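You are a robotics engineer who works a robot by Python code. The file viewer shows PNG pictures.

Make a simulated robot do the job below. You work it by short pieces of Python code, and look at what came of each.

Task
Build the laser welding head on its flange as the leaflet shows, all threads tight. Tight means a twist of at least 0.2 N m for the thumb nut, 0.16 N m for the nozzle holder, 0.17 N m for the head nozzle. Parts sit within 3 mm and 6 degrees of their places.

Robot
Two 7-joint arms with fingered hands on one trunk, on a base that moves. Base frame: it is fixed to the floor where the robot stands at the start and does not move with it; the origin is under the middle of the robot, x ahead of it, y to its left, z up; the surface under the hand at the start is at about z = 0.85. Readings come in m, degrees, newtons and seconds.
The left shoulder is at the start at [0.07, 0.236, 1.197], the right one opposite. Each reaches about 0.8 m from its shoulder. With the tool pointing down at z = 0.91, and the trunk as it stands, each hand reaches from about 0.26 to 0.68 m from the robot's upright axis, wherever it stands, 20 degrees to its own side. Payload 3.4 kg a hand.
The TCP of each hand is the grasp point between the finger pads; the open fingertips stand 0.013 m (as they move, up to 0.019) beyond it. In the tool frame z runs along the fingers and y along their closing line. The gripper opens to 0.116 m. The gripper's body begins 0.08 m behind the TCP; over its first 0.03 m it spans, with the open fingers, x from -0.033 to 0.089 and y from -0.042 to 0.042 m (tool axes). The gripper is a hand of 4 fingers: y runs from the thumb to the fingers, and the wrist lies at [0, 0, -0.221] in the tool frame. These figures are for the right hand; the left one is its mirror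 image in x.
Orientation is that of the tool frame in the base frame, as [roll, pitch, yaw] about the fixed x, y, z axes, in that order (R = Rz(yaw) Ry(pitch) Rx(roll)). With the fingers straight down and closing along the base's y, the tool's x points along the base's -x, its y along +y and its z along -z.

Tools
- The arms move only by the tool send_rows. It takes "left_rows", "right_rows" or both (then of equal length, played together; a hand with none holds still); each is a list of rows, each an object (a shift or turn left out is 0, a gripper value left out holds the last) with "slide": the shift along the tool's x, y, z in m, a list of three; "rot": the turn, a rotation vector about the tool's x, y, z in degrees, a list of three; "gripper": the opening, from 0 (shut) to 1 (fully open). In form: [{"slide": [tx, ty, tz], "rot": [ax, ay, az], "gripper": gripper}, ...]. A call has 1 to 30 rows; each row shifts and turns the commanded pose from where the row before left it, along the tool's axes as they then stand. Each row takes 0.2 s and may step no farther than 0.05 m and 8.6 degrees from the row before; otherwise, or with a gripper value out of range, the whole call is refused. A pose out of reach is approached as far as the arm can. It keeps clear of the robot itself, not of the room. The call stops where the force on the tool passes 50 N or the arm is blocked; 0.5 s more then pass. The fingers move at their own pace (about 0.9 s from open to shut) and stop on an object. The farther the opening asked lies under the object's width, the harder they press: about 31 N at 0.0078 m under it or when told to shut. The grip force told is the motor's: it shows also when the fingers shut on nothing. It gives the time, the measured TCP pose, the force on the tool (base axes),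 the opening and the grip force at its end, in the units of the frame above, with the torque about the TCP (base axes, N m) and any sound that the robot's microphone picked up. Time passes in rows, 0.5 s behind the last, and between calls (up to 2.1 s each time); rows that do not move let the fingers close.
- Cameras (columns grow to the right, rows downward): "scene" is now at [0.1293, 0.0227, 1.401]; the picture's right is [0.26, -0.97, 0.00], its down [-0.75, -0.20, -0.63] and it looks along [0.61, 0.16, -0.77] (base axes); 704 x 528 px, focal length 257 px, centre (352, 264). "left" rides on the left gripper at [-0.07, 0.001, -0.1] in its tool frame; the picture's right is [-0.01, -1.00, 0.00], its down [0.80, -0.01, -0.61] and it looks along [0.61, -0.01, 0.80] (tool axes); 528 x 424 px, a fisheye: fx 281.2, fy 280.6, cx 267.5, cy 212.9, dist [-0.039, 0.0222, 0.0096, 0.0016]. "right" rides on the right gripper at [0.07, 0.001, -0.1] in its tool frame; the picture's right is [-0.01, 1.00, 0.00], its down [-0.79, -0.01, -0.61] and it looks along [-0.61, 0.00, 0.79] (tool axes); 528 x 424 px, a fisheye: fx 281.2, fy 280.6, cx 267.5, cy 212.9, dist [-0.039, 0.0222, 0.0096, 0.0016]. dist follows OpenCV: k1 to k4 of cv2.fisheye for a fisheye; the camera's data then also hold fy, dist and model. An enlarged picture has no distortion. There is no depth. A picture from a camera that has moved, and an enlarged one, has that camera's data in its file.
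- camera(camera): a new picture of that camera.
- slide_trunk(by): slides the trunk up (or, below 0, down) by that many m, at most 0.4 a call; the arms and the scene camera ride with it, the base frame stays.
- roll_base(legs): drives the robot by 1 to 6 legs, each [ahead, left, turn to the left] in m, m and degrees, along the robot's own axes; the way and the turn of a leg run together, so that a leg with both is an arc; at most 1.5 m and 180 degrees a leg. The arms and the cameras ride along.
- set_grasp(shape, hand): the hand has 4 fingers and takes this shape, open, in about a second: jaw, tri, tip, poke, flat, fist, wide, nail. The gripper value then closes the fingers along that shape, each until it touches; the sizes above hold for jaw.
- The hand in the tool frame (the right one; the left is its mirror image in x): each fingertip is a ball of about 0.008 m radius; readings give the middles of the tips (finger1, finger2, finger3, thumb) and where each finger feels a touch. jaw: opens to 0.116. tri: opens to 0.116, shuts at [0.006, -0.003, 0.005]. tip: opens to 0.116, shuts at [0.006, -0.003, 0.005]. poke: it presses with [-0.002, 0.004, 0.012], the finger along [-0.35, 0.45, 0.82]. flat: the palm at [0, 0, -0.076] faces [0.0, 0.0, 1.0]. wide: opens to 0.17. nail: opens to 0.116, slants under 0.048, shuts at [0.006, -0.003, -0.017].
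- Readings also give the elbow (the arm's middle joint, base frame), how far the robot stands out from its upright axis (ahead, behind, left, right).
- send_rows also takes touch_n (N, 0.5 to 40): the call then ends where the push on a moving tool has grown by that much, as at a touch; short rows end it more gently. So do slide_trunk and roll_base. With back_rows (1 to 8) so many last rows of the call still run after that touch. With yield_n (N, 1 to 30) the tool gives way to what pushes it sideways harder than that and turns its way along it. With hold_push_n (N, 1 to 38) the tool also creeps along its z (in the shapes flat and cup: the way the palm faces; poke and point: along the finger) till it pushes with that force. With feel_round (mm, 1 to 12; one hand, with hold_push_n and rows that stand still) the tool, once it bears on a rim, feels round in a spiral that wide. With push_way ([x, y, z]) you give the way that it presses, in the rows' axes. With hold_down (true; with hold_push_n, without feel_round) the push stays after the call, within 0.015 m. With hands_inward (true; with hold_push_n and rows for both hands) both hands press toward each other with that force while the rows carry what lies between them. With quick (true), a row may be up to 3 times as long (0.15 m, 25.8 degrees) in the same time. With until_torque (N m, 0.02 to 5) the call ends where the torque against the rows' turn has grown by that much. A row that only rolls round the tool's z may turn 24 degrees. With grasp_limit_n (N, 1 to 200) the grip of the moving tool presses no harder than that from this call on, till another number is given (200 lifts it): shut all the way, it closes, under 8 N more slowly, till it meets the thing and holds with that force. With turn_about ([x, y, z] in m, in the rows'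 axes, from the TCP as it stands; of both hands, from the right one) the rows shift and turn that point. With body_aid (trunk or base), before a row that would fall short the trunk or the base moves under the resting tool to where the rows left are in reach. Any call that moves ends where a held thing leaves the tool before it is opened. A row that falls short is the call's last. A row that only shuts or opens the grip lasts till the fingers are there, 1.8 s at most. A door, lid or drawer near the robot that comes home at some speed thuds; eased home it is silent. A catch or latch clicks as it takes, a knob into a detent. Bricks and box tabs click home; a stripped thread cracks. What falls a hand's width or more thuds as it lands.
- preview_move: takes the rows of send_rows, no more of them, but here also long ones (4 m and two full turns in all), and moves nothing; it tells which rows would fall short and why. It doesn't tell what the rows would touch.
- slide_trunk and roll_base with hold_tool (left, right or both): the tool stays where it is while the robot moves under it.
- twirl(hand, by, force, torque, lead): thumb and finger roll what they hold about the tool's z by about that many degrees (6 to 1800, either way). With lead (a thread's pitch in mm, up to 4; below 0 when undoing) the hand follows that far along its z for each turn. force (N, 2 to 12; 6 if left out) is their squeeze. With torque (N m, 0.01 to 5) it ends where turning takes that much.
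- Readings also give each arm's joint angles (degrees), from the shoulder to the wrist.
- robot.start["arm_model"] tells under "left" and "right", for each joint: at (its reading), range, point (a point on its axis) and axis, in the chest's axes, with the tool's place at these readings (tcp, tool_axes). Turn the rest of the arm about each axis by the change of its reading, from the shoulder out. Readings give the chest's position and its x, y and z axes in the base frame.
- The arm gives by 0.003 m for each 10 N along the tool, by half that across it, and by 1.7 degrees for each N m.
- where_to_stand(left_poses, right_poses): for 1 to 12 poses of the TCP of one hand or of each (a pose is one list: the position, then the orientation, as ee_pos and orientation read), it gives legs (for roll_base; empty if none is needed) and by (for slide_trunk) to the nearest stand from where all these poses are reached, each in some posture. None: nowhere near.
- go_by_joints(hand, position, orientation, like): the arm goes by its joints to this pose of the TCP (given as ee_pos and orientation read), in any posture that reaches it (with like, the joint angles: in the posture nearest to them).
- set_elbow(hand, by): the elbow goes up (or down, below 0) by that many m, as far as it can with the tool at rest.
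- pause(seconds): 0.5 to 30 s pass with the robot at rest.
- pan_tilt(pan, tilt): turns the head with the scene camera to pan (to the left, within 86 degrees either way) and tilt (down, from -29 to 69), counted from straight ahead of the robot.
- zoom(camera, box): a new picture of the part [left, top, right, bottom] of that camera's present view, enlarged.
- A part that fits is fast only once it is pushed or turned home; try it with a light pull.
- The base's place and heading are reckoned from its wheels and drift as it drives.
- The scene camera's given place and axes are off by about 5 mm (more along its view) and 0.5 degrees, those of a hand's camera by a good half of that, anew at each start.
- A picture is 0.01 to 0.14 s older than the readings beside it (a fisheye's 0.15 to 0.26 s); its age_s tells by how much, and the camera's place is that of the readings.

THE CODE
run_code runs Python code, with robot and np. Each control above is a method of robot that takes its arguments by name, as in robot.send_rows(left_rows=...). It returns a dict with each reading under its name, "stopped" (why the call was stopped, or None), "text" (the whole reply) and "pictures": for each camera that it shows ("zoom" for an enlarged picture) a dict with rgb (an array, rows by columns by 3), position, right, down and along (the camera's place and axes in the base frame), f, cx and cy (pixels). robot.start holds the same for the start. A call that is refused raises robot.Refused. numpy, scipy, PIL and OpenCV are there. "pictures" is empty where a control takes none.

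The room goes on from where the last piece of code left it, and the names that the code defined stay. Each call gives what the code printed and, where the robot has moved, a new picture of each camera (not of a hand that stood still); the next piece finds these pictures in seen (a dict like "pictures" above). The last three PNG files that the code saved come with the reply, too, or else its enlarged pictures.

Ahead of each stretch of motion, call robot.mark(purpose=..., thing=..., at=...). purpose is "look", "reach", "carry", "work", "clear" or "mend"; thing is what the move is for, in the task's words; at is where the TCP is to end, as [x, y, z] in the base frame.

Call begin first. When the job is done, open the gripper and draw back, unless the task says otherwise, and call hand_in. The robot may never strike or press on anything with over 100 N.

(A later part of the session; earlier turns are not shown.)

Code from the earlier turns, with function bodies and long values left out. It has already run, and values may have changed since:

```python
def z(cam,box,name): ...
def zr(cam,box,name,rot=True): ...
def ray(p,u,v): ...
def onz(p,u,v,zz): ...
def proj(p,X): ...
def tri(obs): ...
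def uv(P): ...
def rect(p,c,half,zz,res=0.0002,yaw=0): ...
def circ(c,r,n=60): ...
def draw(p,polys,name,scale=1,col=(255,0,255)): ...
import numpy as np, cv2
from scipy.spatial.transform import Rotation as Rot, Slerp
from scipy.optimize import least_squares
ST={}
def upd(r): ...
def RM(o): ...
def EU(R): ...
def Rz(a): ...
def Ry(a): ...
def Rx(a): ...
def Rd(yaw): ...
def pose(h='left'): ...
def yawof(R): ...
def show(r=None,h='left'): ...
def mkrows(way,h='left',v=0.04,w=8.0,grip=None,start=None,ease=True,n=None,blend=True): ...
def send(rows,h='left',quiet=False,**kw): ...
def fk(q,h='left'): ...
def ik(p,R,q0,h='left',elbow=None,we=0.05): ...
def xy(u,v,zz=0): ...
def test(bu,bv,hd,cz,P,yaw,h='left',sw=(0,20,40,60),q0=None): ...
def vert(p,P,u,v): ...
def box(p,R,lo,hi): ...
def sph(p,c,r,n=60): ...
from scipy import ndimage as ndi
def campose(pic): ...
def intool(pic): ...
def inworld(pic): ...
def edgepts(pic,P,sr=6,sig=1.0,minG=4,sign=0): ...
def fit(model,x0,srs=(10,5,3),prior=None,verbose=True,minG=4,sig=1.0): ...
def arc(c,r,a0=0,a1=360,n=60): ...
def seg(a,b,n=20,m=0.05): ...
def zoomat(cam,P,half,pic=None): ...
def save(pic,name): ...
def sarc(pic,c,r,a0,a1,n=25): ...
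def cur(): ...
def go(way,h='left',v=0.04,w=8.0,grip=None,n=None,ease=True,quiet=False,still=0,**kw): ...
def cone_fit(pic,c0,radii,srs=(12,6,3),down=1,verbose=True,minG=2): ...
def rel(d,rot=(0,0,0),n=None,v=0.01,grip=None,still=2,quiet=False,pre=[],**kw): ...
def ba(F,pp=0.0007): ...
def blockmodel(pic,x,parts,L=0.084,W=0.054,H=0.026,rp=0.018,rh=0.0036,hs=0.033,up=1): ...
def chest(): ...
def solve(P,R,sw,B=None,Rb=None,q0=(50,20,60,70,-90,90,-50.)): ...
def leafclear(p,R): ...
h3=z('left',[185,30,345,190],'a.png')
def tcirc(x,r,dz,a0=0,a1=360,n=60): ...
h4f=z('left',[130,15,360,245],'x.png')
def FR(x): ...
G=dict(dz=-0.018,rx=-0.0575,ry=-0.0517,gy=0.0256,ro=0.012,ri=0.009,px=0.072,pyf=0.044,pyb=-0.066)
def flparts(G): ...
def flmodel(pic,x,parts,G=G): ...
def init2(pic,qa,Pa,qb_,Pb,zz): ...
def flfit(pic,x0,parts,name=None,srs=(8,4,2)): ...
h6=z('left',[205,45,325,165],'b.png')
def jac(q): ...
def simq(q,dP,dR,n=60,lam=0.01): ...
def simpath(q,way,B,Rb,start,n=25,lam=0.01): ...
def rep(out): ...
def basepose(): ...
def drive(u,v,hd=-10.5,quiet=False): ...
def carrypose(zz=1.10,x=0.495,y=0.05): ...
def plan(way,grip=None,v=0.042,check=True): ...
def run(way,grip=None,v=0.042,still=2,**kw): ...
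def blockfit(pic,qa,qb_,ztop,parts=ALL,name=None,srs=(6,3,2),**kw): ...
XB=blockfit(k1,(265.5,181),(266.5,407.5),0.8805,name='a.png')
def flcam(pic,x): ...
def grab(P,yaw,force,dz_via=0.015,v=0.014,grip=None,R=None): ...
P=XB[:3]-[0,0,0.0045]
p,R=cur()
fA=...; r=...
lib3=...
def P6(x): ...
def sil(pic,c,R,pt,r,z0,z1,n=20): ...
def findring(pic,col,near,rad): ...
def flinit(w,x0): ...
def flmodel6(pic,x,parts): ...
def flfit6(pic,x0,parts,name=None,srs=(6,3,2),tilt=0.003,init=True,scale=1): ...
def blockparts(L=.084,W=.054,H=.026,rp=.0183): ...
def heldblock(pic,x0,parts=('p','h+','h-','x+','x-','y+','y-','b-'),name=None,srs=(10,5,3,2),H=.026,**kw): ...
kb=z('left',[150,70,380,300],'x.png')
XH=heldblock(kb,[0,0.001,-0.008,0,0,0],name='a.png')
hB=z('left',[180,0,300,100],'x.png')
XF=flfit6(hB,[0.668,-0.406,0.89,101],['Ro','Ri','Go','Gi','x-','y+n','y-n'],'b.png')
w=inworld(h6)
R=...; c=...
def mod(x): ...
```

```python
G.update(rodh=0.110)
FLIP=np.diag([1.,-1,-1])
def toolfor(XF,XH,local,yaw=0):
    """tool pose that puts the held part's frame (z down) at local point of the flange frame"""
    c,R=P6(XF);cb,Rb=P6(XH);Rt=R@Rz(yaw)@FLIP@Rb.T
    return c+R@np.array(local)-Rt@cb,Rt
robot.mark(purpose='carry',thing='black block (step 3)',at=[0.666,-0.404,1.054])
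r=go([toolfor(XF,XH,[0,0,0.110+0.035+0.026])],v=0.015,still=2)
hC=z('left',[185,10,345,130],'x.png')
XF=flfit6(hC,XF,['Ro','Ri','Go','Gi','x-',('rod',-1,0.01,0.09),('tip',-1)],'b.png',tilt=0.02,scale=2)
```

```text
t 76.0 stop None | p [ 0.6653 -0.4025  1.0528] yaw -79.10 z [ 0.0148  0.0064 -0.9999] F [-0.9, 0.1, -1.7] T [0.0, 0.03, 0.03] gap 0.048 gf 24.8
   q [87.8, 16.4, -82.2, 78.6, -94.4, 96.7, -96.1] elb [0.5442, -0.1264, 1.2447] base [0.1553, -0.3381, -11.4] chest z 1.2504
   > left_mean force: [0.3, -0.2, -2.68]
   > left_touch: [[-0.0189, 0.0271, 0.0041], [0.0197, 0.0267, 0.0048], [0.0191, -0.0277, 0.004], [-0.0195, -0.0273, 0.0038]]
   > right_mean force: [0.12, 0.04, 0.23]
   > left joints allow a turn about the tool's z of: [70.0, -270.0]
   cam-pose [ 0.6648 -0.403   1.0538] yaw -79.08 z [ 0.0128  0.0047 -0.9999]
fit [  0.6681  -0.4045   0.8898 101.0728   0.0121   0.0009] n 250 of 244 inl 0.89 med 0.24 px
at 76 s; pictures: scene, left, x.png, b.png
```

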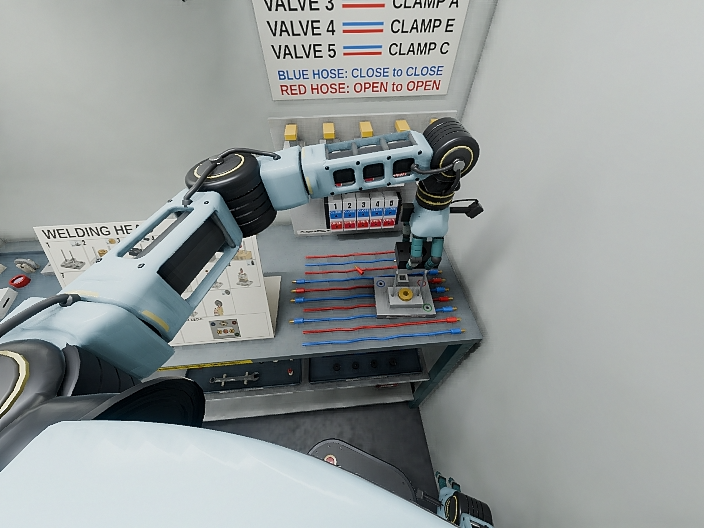

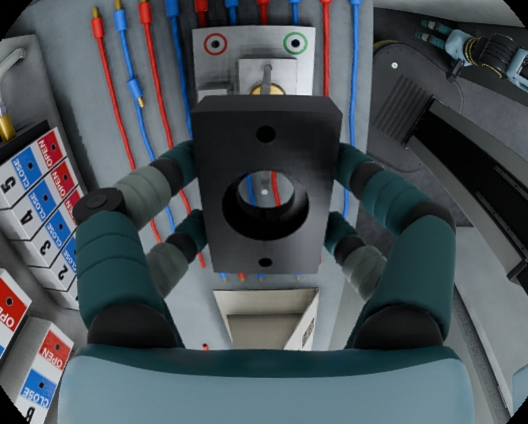

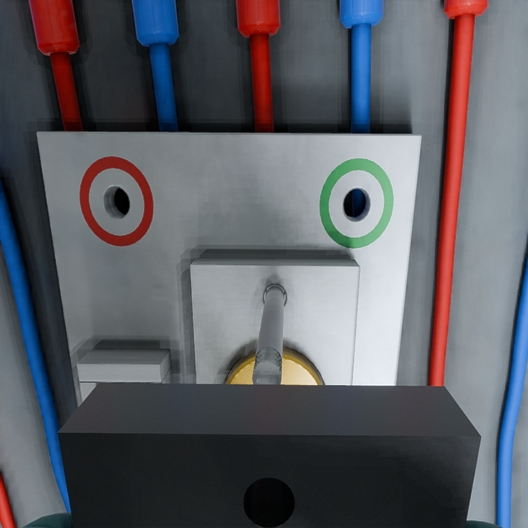

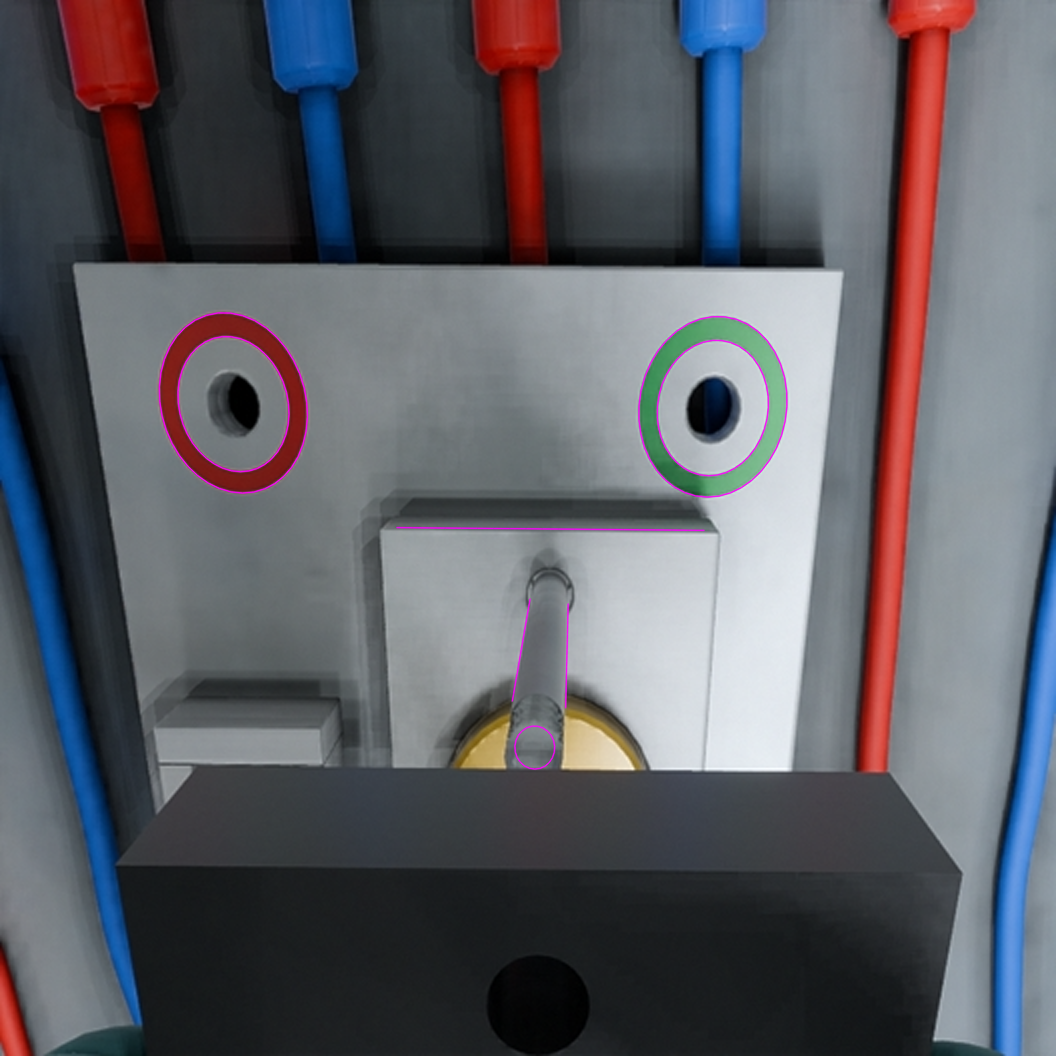

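```python
hD=z('left',[230,155,300,225],'x.png')
wC,wD=inworld(hC),inworld(hD)
def mod(x): return flmodel6(wC,x,['Ro','Ri','Go','Gi','x-','y+n','y-n',('rod',-1,0.01,0.09)])
x0=fit(mod,[*flinit(wC,XF),0,0],srs=(5,3,2),minG=1.5,prior=[1,1,1,100,.001,.001])
draw(wD,[m[1] for m in flmodel6(wD,x0,[('tip',1),('rod',1,0.07,0.1)])],'a.png',2)
```

```text
fit [  0.6681  -0.4043   0.8892 101.0917  -0.0003   0.    ] n 256 of 250 inl 0.98 med 0.23 px
at 76 s; pictures: x.png, a.png
```

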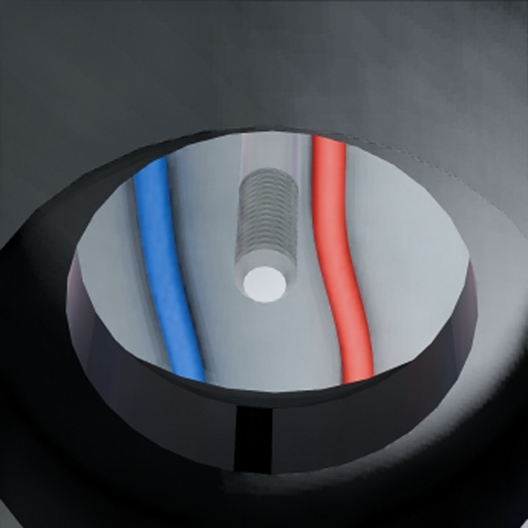

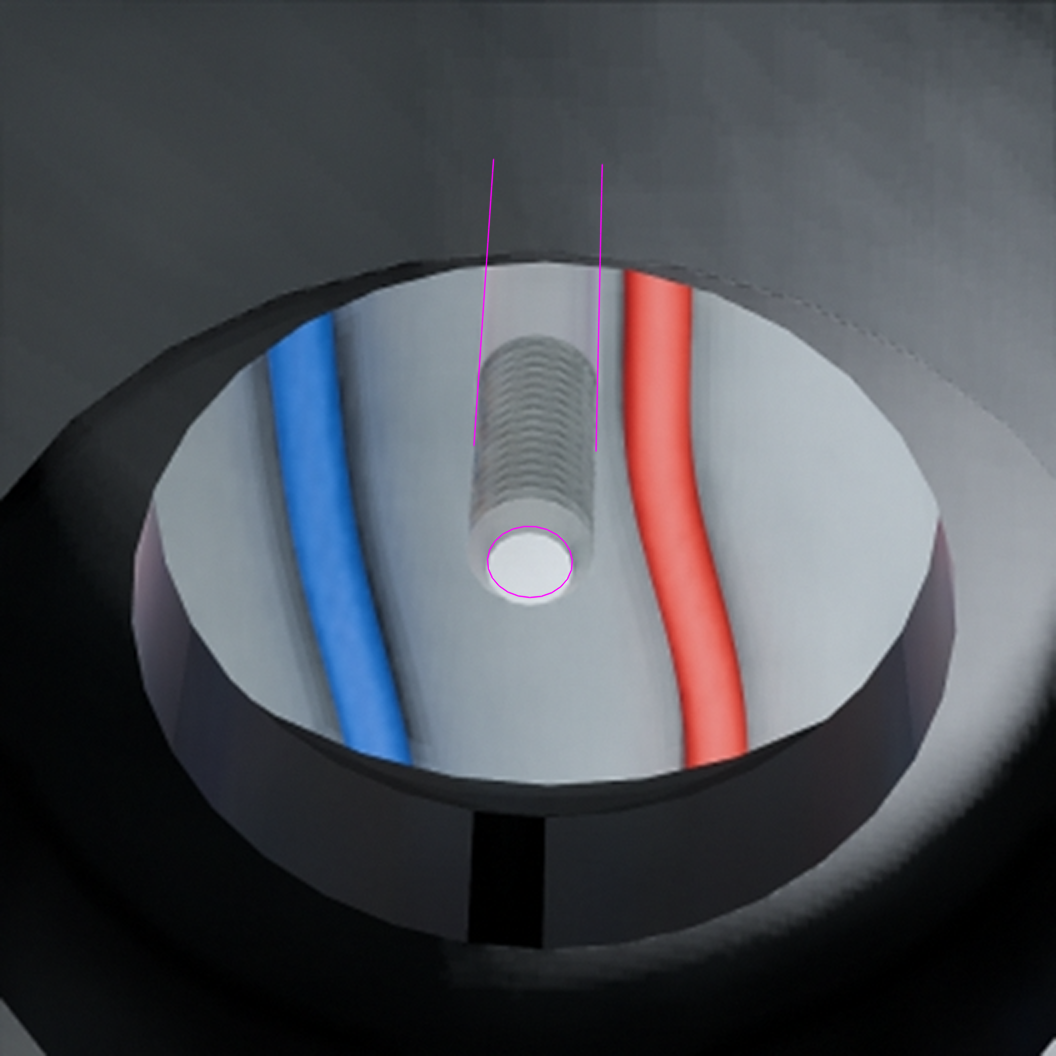

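```python
G.update(rodh=0.1107)
XF=x0
def report(XF,XH,pic,zloc):
    pc,Rc=campose(pic);c,R=P6(XF);cb,Rb=P6(XH)
    P=R.T@(pc+Rc@(cb+Rb@[0,0,zloc])-c);M=R.T@Rc@Rb@FLIP
    e=np.degrees(Rot.from_matrix(M).as_rotvec());print('  part in flange frame (mm)',np.round(P*1000,2),'rot',np.round(e,2));return P,e
report(XF,XH,hC,0.026)
r=go([toolfor(XF,XH,[0,0,0.1107+0.003+0.026])],v=0.01,still=2)
hC=z('left',[175,15,355,135],'x.png')
XF=flfit6(hC,XF,['Ro','Ri','Go','Gi','x-'],'x.png')
report(XF,XH,hC,0.026)
```

```text
part in flange frame (mm) [  1.07   1.58 145.81] rot [-0.22 -0.11 -0.07]
t 77.7 stop None | p [ 0.6696 -0.4058  1.0214] yaw -79.10 z [ 0.0148  0.0064 -0.9999] F [-0.4, 0.4, -2.9] T [0.0, 0.01, 0.03] gap 0.048 gf 25.0
   q [85.0, 16.0, -84.2, 77.4, -96.6, 93.3, -96.9] elb [0.5474, -0.1242, 1.2318] base [0.1553, -0.3381, -11.4] chest z 1.2504
   > left_mean force: [0.03, 0.15, -2.55]
   > left_touch: [[-0.0189, 0.027, 0.0037], [0.0186, 0.0264, 0.0043], [0.0186, -0.0265, 0.0034], [-0.0187, -0.0271, 0.0035]]
   > right_mean force: [0.29, -0.28, -0.06]
   > left joints allow a turn about the tool's z of: [70.0, -270.0]
   cam-pose [ 0.6684 -0.4054  1.0216] yaw -79.16 z [ 0.0125  0.0032 -0.9999]
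fit [  0.6668  -0.4047   0.8901 100.9884  -0.0001  -0.    ] n 186 of 180 inl 1.00 med 0.02 px
  part in flange frame (mm) [ -1.87  -2.73 112.73] rot [-0.18 -0.02 -0.05]
at 78 s; pictures: scene, left, x.png
```

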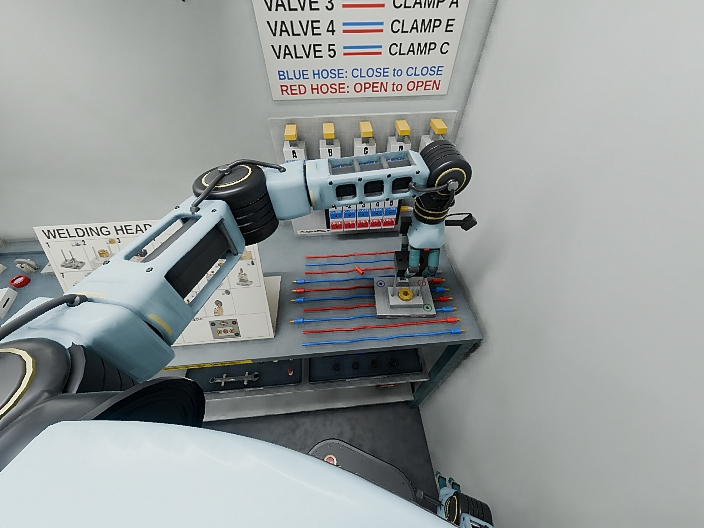

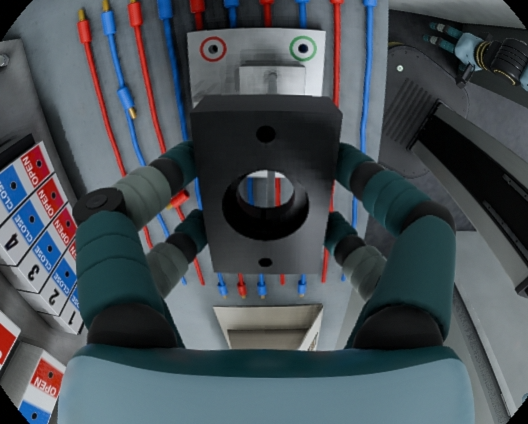

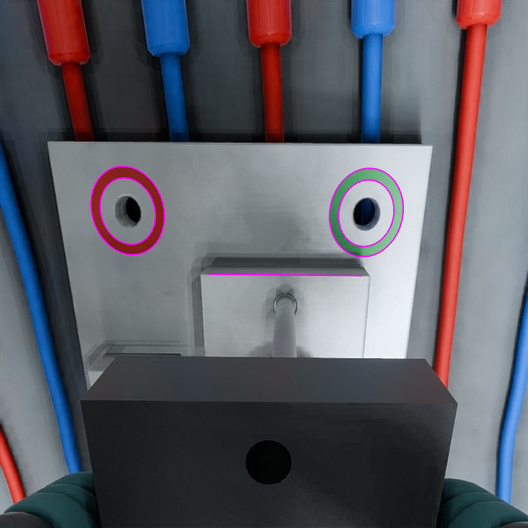

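```python
def nudge(dfl,XF,rot=(0,0,0),still=2,n=1,quiet=True,**kw):
    """shift by dfl (flange frame, m) and turn by rot (flange frame, deg)"""
    pc,Rc=cur();c,R=P6(XF)
    return rel(Rc.T@R@np.array(dfl,float),Rc.T@R@np.array(rot,float),n=n,still=still,quiet=quiet,**kw)
r=nudge([0.00187,0.00273,0],XF,quiet=False)
hC=z('left',[175,15,355,135],'x.png')
XF=flfit6(hC,XF,['Ro','Ri','Go','Gi','x-'],'x.png')
P,e=report(XF,XH,hC,0.026)
```

```text
t 78.5 stop None | p [ 0.6642 -0.4039  1.0204] yaw -79.10 z [ 0.0045  0.0044 -1.    ] F [0.3, -0.8, -2.1] T [0.0, 0.0, 0.0] gap 0.048 gf 25.4
   q [84.8, 16.6, -84.1, 78.5, -96.2, 93.4, -96.4] elb [0.5424, -0.1239, 1.2281] base [0.1553, -0.3381, -11.4] chest z 1.2504
   > left_mean force: [0.15, 0.49, -2.45]
   > left_touch: [[-0.0191, 0.0272, 0.0043], [0.0194, 0.0273, 0.0049], [0.0192, -0.0264, 0.0033], [-0.019, -0.0273, 0.0041]]
   > right_mean force: [-0.07, -0.32, -0.18]
   > left joints allow a turn about the tool's z of: [70.0, -270.0]
fit [  0.6677  -0.4043   0.8895 101.0423  -0.0001   0.    ] n 186 of 180 inl 1.00 med 0.02 px
  part in flange frame (mm) [  0.02   0.02 112.08] rot [ 0.19 -0.09 -0.07]
at 78 s; pictures: scene, left, x.png
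```

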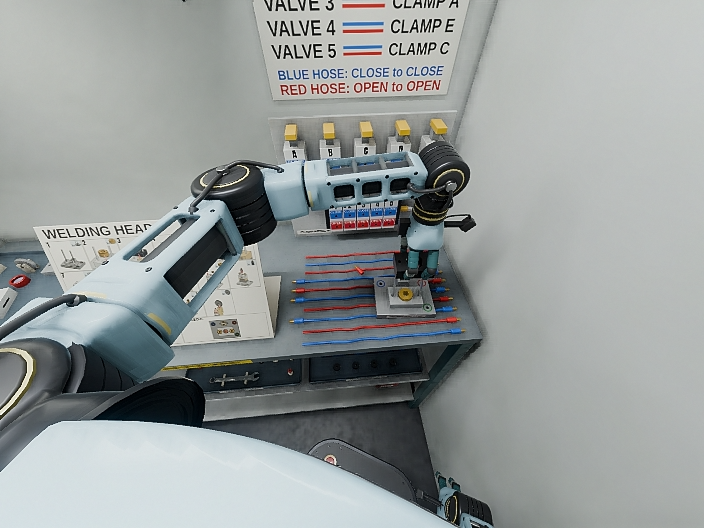

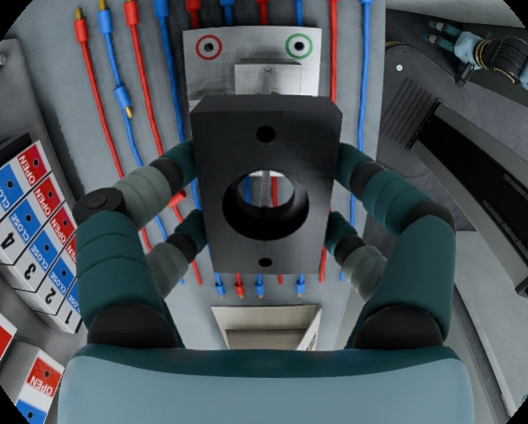

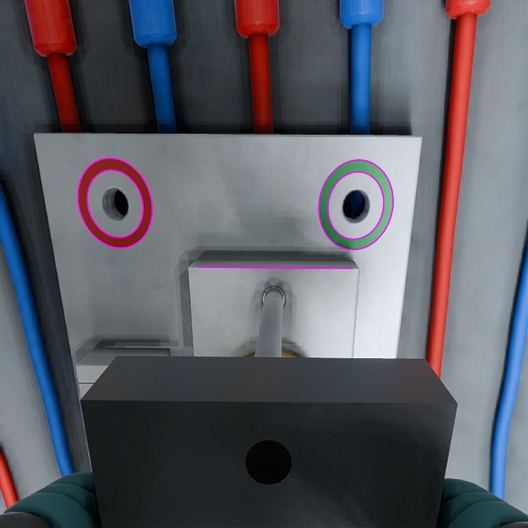

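```python
ax=P6(XH)[1][:,2]
robot.mark(purpose='carry',thing='black block (step 3)',at=[0.667,-0.404,0.909])
r=send([{'slide':(ax*d).tolist()} for d in [0.0015,0.0015,0.002,0.002,0.003,0.004]+[0.005]*4],touch_n=5)
hC=z('left',[175,15,355,135],'x.png')
XF=flfit6(hC,XF,['Ro','Ri','Go','Gi','x-'])
P,e=report(XF,XH,hC,0.026)
```

```text
t 79.7 stop stopped in row 3 (left hand): the force on the tool changed by as much as was asked; the commanded pose now lies on the row's line, as far along as the tool got | p [ 0.6652 -0.404   1.0203] yaw -79.10 z [ 0.0045  0.0044 -1.    ] F [0.5, 0.0, 0.0] T [0.01, 0.01, 0.0] gap 0.048 gf 25.0
   q [84.8, 16.8, -84.1, 78.7, -96.2, 93.5, -96.3] elb [0.5444, -0.1254, 1.2275] base [0.1553, -0.3381, -11.4] chest z 1.2504
   > left_touch: [[-0.019, 0.0269, 0.0041], [0.0188, 0.0276, 0.0033], [0.0192, -0.0273, 0.0039], [-0.0193, -0.0269, 0.0045]]
   > left joints allow a turn about the tool's z of: [70.0, -270.0]
   > stopped in row 3 (left hand): the force on the tool changed by as much as was asked; the commanded pose now lies on the row's line, as far along as the tool got
fit [  0.6676  -0.4052   0.8905 100.9464  -0.0002  -0.    ] n 186 of 180 inl 1.00 med 0.02 px
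  part in flange frame (mm) [  1.4    2.04 111.29] rot [ 0.34 -0.02 -0.06]
at 80 s; pictures: scene, x.png
```

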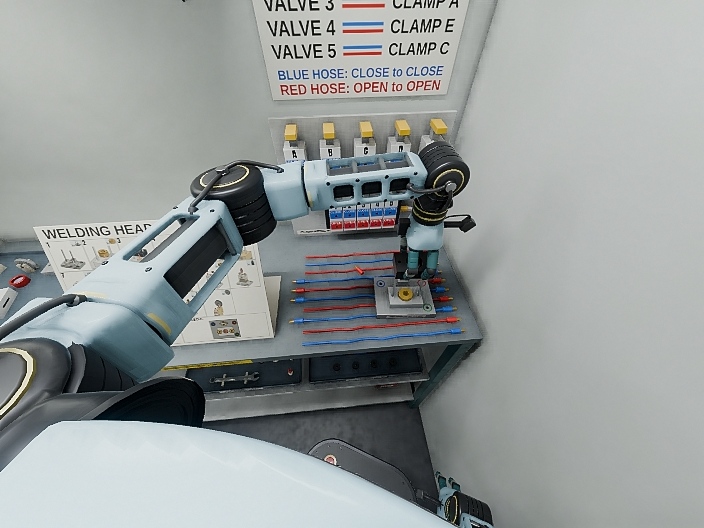

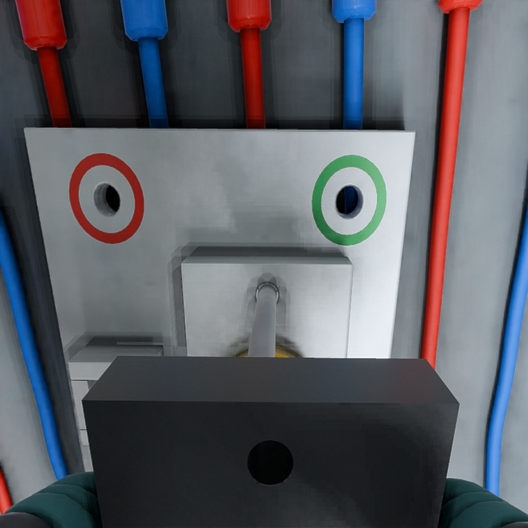

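```python
robot.mark(purpose='work',thing='black block (step 3)',at=[0.667,-0.404,1.017])
r=nudge([-0.0014,-0.0020,-0.0006],XF,n=2,quiet=False)
hC=z('left',[175,15,355,135],'x.png')
XF=flfit6(hC,XF,['Ro','Ri','Go','Gi','x-'])
P,e=report(XF,XH,hC,0.026)
```

```text
t 80.7 stop None | p [ 0.6673 -0.4048  1.0198] yaw -79.10 z [ 0.0045  0.0044 -1.    ] F [0.2, -0.7, -1.9] T [-0.01, 0.0, 0.0] gap 0.048 gf 24.9
   q [84.8, 16.4, -84.1, 78.0, -96.2, 93.4, -96.6] elb [0.5435, -0.1254, 1.2241] base [0.1553, -0.3381, -11.4] chest z 1.2504
   > left_mean force: [0.34, -0.04, -2.21]
   > left_touch: [[-0.0183, 0.0265, 0.0038], [0.0181, 0.0267, 0.0037], [0.0193, -0.0266, 0.0047], [-0.0186, -0.0279, 0.0037]]
   > right_mean force: [0.26, 0.11, -0.02]
   > left joints allow a turn about the tool's z of: [70.0, -270.0]
fit [  0.666   -0.4036   0.89   101.0548  -0.0001   0.    ] n 186 of 180 inl 1.00 med 0.01 px
  part in flange frame (mm) [ -0.31  -0.16 110.85] rot [ 0.52 -0.13  0.04]
at 81 s; pictures: scene, x.png
```

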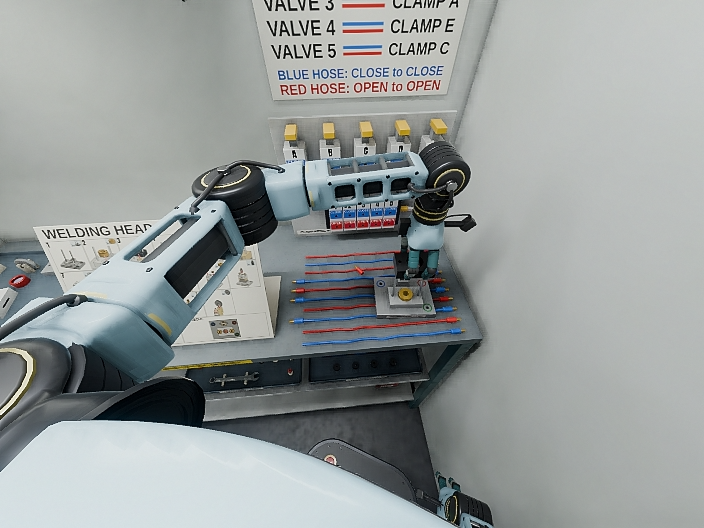

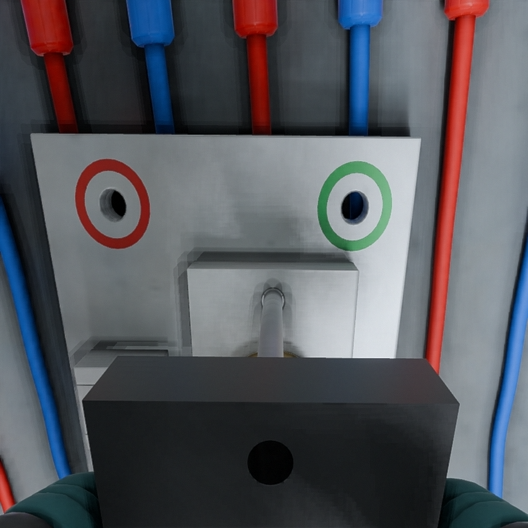

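```python
robot.mark(purpose='carry',thing='black block (step 3)',at=[0.667,-0.404,0.909])
r=send([{'slide':(ax*d).tolist()} for d in [0.0015,0.002,0.003,0.004]+[0.005]*18]+[{}],touch_n=8)
hC=z('left',[130,15,400,175],'x.png')
XF=flfit6(hC,XF,['Ro','Ri','Go','Gi'])
P,e=report(XF,XH,hC,0.026)
```

```text
t 85.6 stop None | p [ 0.6684 -0.4035  0.9198] yaw -79.10 z [ 0.0045  0.0044 -1.    ] F [0.1, -0.8, -1.7] T [0.01, 0.04, 0.02] gap 0.048 gf 24.8
   q [76.2, 14.9, -89.7, 73.3, -102.3, 83.2, -98.6] elb [0.5383, -0.1276, 1.188] base [0.1553, -0.3381, -11.4] chest z 1.2504
   > left_touch: [[-0.0193, 0.0267, 0.0049], [0.0191, 0.0273, 0.0042], [0.0193, -0.0274, 0.0045], [-0.0184, -0.0269, 0.0041]]
   > left joints allow a turn about the tool's z of: [70.0, -290.0]
fit [  0.6684  -0.4059   0.8883 100.9656  -0.      -0.    ] n 166 of 160 inl 1.00 med 0.01 px
  part in flange frame (mm) [ 0.38 -0.85 12.82] rot [ 0.25 -0.01 -0.01]
at 86 s; pictures: scene, left, x.png
```

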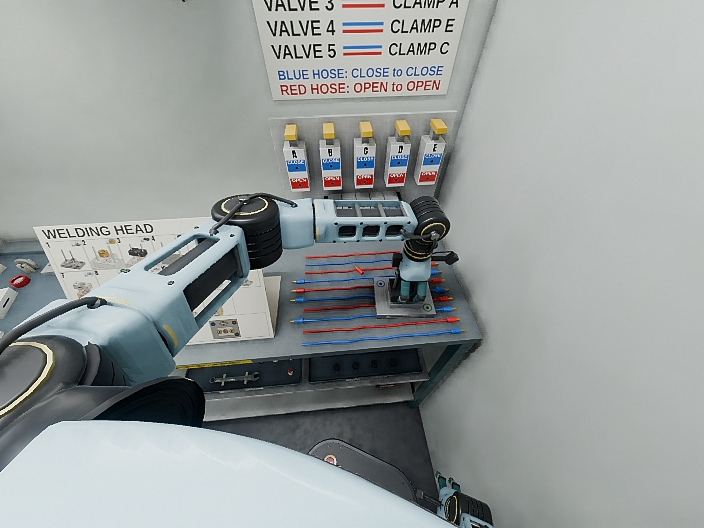

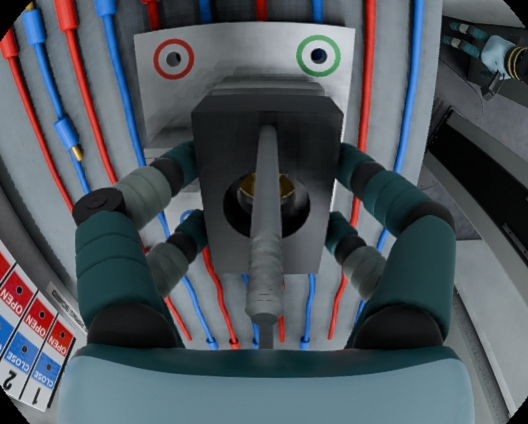

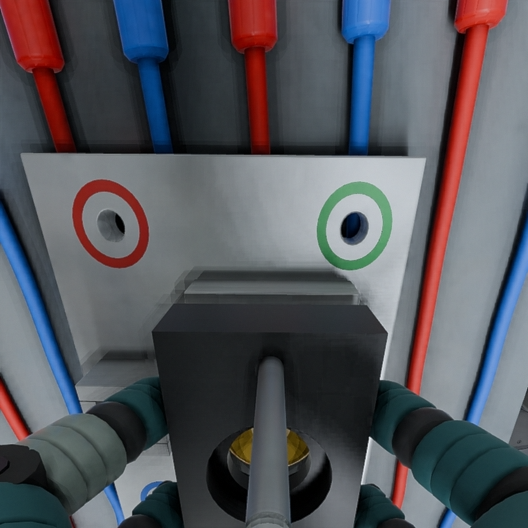

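```python
pc,Rc=cur();c,R=P6(XF);d0=Rc.T@R@np.array([-0.0003,0.0005,0])
r=send([{'slide':(ax*0.002+d0).tolist()}]+[{'slide':(ax*0.002).tolist()}]*7+[{}],touch_n=6)
hC=z('left',[130,15,400,175],'x.png')
XF=flfit6(hC,XF,['Ro','Ri','Go','Gi'])
P,e=report(XF,XH,hC,0.026)
```

```text
t 87.7 stop stopped in row 8 (left hand): the force on the tool changed by as much as was asked; the commanded pose now lies on the row's line, as far along as the tool got | p [ 0.6684 -0.4039  0.9103] yaw -79.10 z [ 0.0011  0.0038 -1.    ] F [0.6, -1.4, 0.0] T [-0.07, 0.09, 0.01] gap 0.0481 gf 25.3
   q [75.3, 14.4, -90.2, 72.1, -102.7, 82.1, -99.1] elb [0.5375, -0.1314, 1.1792] base [0.1553, -0.3381, -11.4] chest z 1.2504
   > left_touch: [[-0.0191, 0.0265, 0.0039], [0.0191, 0.0273, 0.0041], [0.0191, -0.0271, 0.0054], [-0.0183, -0.0273, 0.0041]]
   > left joints allow a turn about the tool's z of: [70.0, -280.0]
   > stopped in row 8 (left hand): the force on the tool changed by as much as was asked; the commanded pose now lies on the row's line, as far along as the tool got
fit [  0.6685  -0.4045   0.8904 100.9105  -0.       0.    ] n 166 of 160 inl 1.00 med 0.02 px
  part in flange frame (mm) [-0.14 -0.93  0.44] rot [ 0.44 -0.04 -0.02]
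at 88 s; pictures: scene, left, x.png
```

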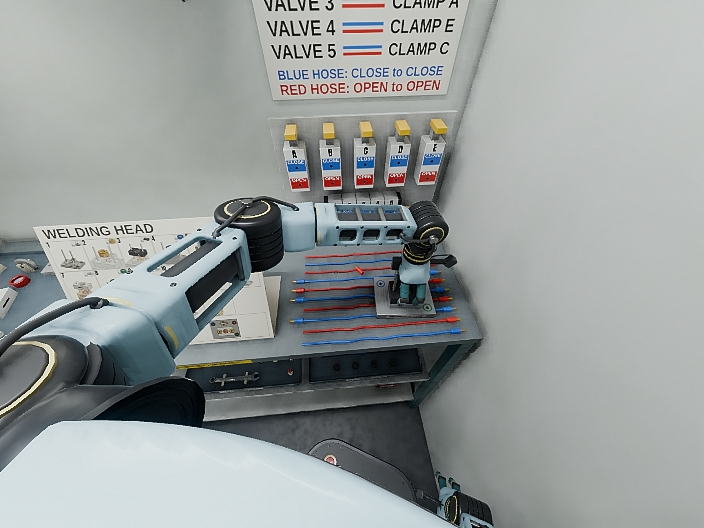

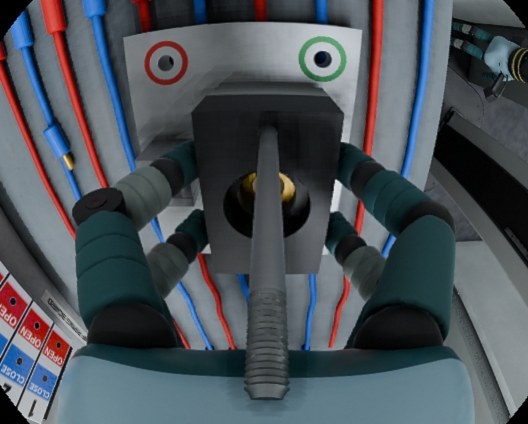

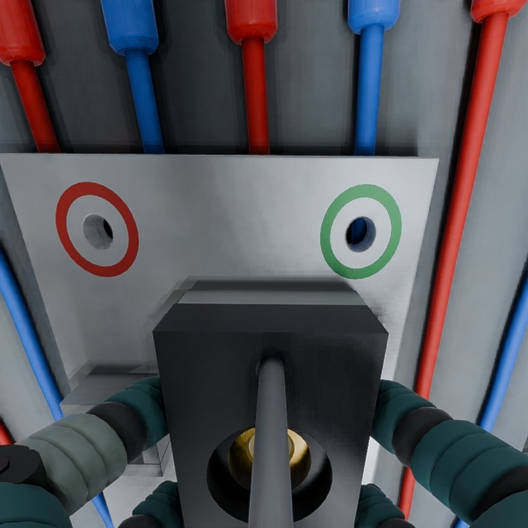

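```python
def leave(grip,rise,zc=1.105,yaw=-78,grip2=None,first=(0.004,0.008,0.015),axis=None):
    p,R=cur();up=R.T@np.array([0,0,1.])
    rows=[{'gripper':grip},{}]+[{'slide':(up*d).tolist()} for d in first]
    s=sum(first);st=(p+[0,0,s],R)
    way=[(p+[0,0,rise],R),(carrypose(zc,0.49,0.05),Rd(yaw))]
    rr=mkrows(way,v=0.03,start=st,ease=True)
    if grip2 is not None:
        k=0;acc=s
        for row in rr:
            if acc>rise-0.01: row['gripper']=grip2
            acc+=np.linalg.norm(row['slide'])
    return send(rows+rr)
robot.mark(purpose='clear',thing='black block (step 3)',at=[0.64,-0.38,1.105])
r=leave(0.53,0.125,grip2=0.26)
fB=zoomat('scene',[0.67,-0.402,0.92],0.08);save(fB,'b.png')
def simtrip(vb,way,ub=0.065):
    B,Rb=chest();Bn=xy(ub,vb,B[2]);p,R=cur();st=(p-B+Bn,R)
    q,out=simpath(ST['left_joint angles'],way,Bn,Rb,st);print('vb',vb);rep(out)
for vb in (0.04,0.08,0.12):
    simtrip(vb,[(xy(0.51,0.24,1.08),Rd(-77)),([0.349,0.492,0.97],Rd(-77)),([0.349,0.492,0.87],Rd(-77))])
```

```text
t 91.7 stop None | p [ 0.6457 -0.386   1.1069] yaw -77.80 z [ 0.0079 -0.0036 -1.    ] F [-0.1, 0.5, 0.4] T [-0.01, 0.01, -0.01] gap 0.0301 gf 0.1
   q [92.2, 20.9, -78.8, 86.1, -89.4, 101.9, -91.1] elb [0.5421, -0.1045, 1.2668] base [0.1553, -0.3381, -11.4] chest z 1.2504
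   > left joints allow a turn about the tool's z of: [80.0, -260.0]
vb 0.04
  q end [  78.  121. -115.  123. -106.   57. -150.] q2max 131 q1min 78 q4max 136 q5min -106 q6max 102 q7 -155..-90 elbow vmax 0.494 err 0.0000 leaf 0.055
vb 0.08
  q end [  73.  115. -112.  128. -109.   57. -139.] q2max 127 q1min 73 q4max 138 q5min -109 q6max 102 q7 -146..-90 elbow vmax 0.534 err 0.0000 leaf 0.056
vb 0.12
  q end [  69.  109. -108.  131. -111.   57. -129.] q2max 121 q1min 69 q4max 140 q5min -111 q6max 102 q7 -136..-90 elbow vmax 0.573 err 0.0000 leaf 0.056
at 92 s; pictures: scene, left, b.png
```

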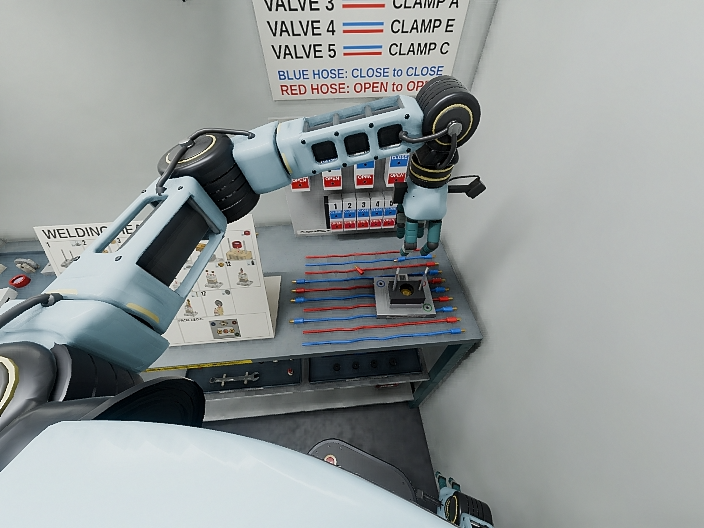

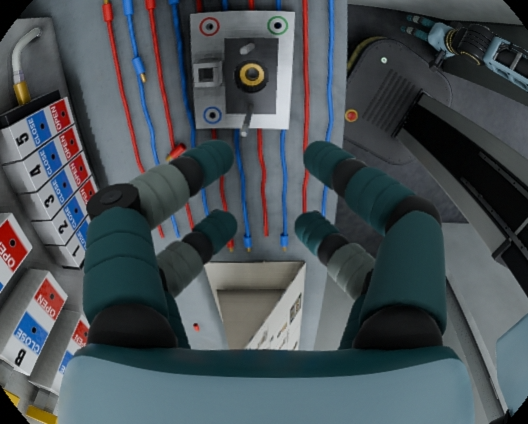

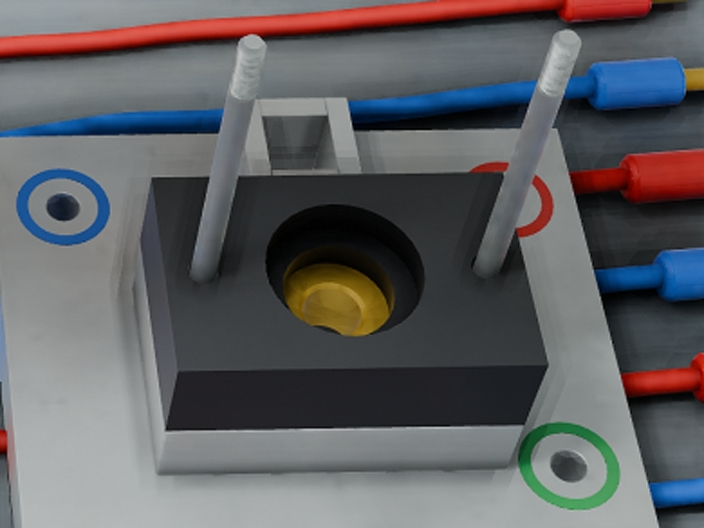

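```python
robot.mark(purpose='reach',thing='blue lens (step 4)',at=[0.349,0.492,0.92])
r=drive(0.055,0.06)
r=run([(xy(0.505,0.24,1.06),Rd(-77)),([0.349,0.492,0.96],Rd(-77)),([0.349,0.492,0.915],Rd(-77))],grip=0.27)
k1=z('left',[195,70,335,210],'a.png')
```

```text
base [0.0532 0.0544] -12.0 stop None t 95.0 []
  q end [  75.  123. -104.  128. -100.   64. -149.] q2max 127 q1min 75 q4max 135 q5min -100 q6max 102 q7 -151..-90 elbow vmax 0.508 err 0.0000 leaf 0.051
   17 every row is in reach
t 99.7 stop None | p [0.3524 0.4945 0.9133] yaw -77.30 z [ 0.0013  0.0021 -1.    ] F [0.2, -0.6, 0.3] T [-0.02, 0.02, 0.01] gap 0.0317 gf 0.0
   q [73.0, 122.2, -103.1, 127.6, -100.4, 62.8, -148.5] elb [0.0898, 0.5489, 1.2778] base [0.0373, 0.0663, -12.0] chest z 1.2498
   > left_mean force: [0.29, 0.31, -0.31]
   > right_mean force: [0.04, 0.1, -0.01]
   > left joints allow a turn about the tool's z of: [20.0, -320.0]
   cam-pose [0.3519 0.4939 0.9137] yaw -77.31 z [ 0.0011 -0.0002 -1.    ]
at 100 s; pictures: scene, right, left, a.png
```

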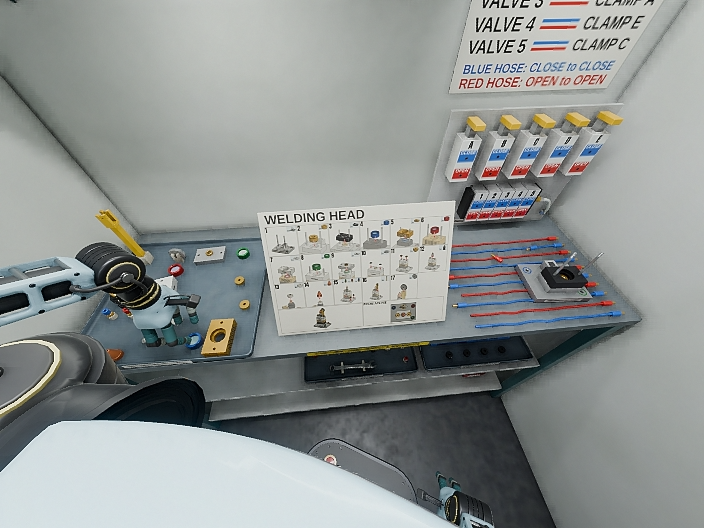

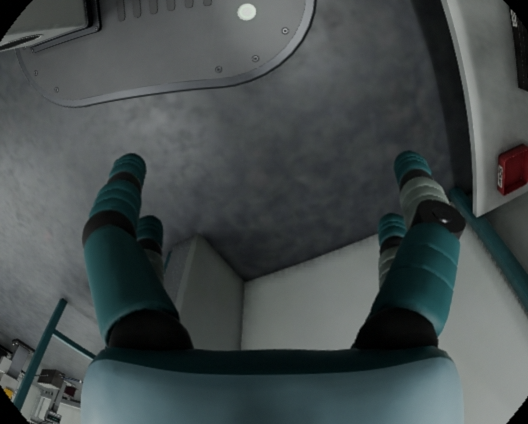

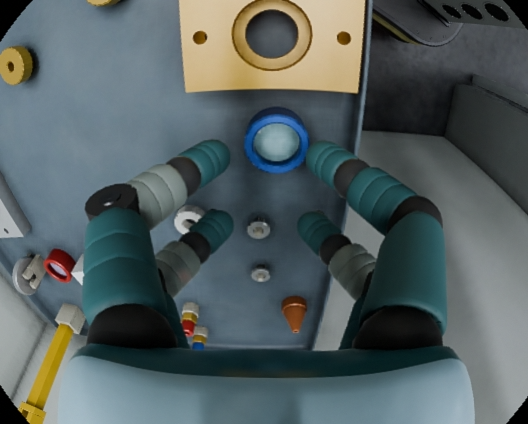

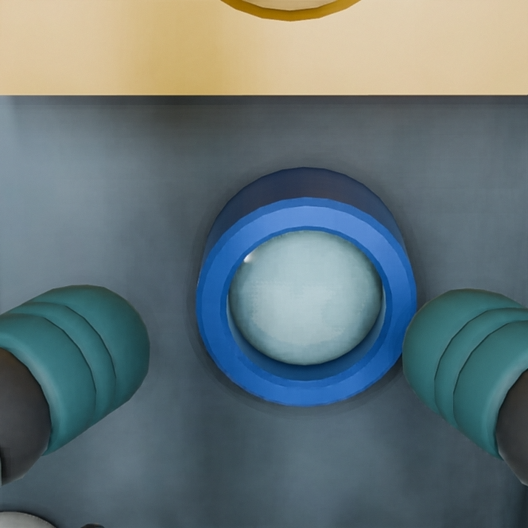

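```python
def gradmag(pic,sig=1.2):
    key='_gm%.1f'%sig
    if key not in pic:
        im=pic['rgb'].astype(float);pic[key]=np.sqrt(sum(ndi.gaussian_gradient_magnitude(im[...,k],sig)**2 for k in range(3)))
    return pic[key]
def search(pic,P,rng_,step,sig=1.5,cap=12):
    """best shift (3D) of point set P by edge strength"""
    Gm=np.minimum(gradmag(pic,sig),cap);best=(-1,None)
    g=[np.arange(-r,r+1e-9,s) if r>0 else np.array([0.]) for r,s in zip(rng_,step)]
    D=np.stack(np.meshgrid(*g,indexing='ij'),-1).reshape(-1,3)
    sc=[]
    for i in range(0,len(D),2000):
        X=(D[i:i+2000,None]+P[None]).reshape(-1,3);q=proj(pic,X)
        sc.append(ndi.map_coordinates(Gm,[q[:,1]-.5,q[:,0]-.5],order=1).reshape(-1,len(P)).mean(1))
    sc=np.concatenate(sc);return D[np.argmax(sc)]
def camang(w,c): d=w['position']-np.array(c);return np.degrees(np.arctan2(d[1],d[0]))
def lensfit(pic,uv0,ztop,name=None,ri=0.014,H=0.018):
    w=inworld(pic);c=onz(w,*uv0,ztop);a=camang(w,c)
    def cur_(x): return [arc(x[:3],.017),arc(np.array(x[:3])-[0,0,.001],.018,a-100,a+100),arc(x[:3],x[3]),arc(np.array(x[:3])-[0,0,x[4]-.001],.018,a-55,a+55,30)]
    d=search(w,np.concatenate(cur_([*c,ri,H])[:3]),(.004,.004,.003),(.0003,.0003,.001))
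    x=fit(lambda x:[(w,P) for P in cur_(x)],[*(c+d),ri,H],srs=(3,2,2),minG=1.2)
    if name: draw(w,cur_(x),name,1)
    return x
w=inworld(k1);print([np.linalg.norm((onz(w,*q,0.872)-onz(w,306,305,0.872))[:2]) for q in ((227,305),(386,303),(197,305),(417,303))])
XL=lensfit(k1,(306,304),0.872,'a.png',ri=0.013)
kg=z('left',[170,0,380,110],'x.png');w=inworld(kg);save(kg,'x.png')
```

```text
[np.float64(0.012867832847059573), np.float64(0.012998284385945177), np.float64(0.01775756338404431), np.float64(0.01803124809184053)]
fit [0.3493 0.4848 0.8728 0.0129 0.0179] n 210 of 210 inl 0.84 med 0.25 px
at 100 s; pictures: a.png, x.png
```

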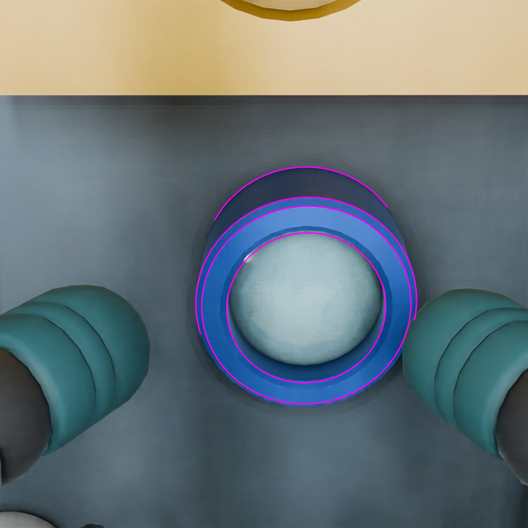

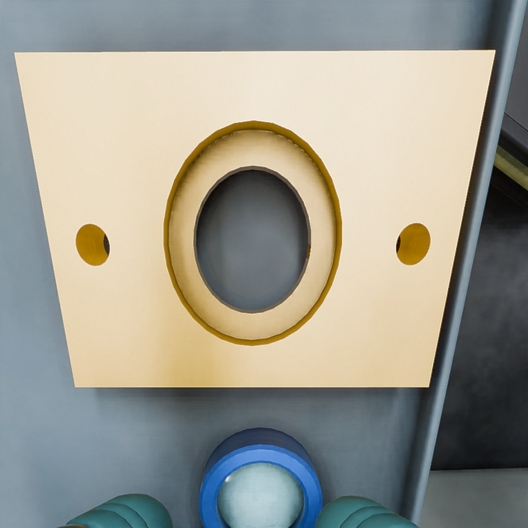

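```python
def heldlens(pic,x0,name=None,ri=0.013,tilt=True,rng_=(.004,.004,.004),vis=((-100,-62),(62,100),(-25,25),(166,194))):
    t=intool(pic)
    def cur_(x):
        c,R=P6([*x[:3],0,x[3],x[4]]);L=[arc([0,0,0],ri+.001)]
        L+=[arc([0,0,.001],.018,*vis[0],15),arc([0,0,.001],.018,*vis[1],15),arc([0,0,0],.017,*vis[2],15),arc([0,0,.001],.018,*vis[3],15),arc([0,0,0],.017,*vis[3],15),arc([0,0,.017],.018,*vis[3],15)]
        return [P@R.T+c for P in L]
    d=search(t,np.concatenate(cur_([*x0[:3],0,0])),rng_,(.0003,.0003,.0005))
    x=fit(lambda x:[(t,P) for P in cur_(x)],[*(np.array(x0[:3])+d),0,0],srs=(3,2,2),minG=1.2,prior=[1,1,1,.01,.01] if tilt else [1,1,1,1e-4,1e-4])
    if name: draw(t,cur_(x),name,1)
    return np.array([*x[:3],0,x[3],x[4]])
robot.mark(purpose='reach',thing='blue lens (step 4)',at=XL[:3].tolist())
r=go([(XL[:3]+[0,0,0.02],Rd(-77)),(XL[:3]+[0,0,0.001],Rd(-77))],v=0.012,still=2)
k2=z('left',[200,130,330,260],'x.png')
XH=heldlens(k2,[0,0,0.001],'x.png',tilt=False)
```

```text
t 101.8 stop None | p [0.3493 0.4851 0.875 ] yaw -76.80 z [ 0.0026  0.0042 -1.    ] F [-0.8, -0.1, 0.0] T [-0.01, 0.01, -0.02] gap 0.0317 gf 0.1
   q [70.7, 117.1, -108.8, 125.6, -105.5, 55.8, -143.0] elb [0.1092, 0.5566, 1.2728] base [0.0373, 0.0663, -12.0] chest z 1.2498
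   > left_mean force: [0.1, -0.1, -0.33]
   > right_mean force: [-0.08, 0.25, -0.14]
   > left joints allow a turn about the tool's z of: [30.0, -330.0]
   cam-pose [0.3484 0.4844 0.8752] yaw -76.74 z [ 0.0008 -0.0009 -1.    ]
fit [ 0.0019 -0.0006  0.0026  0.      0.    ] n 154 of 150 inl 0.90 med 0.25 px
at 102 s; pictures: scene, left, x.png
```

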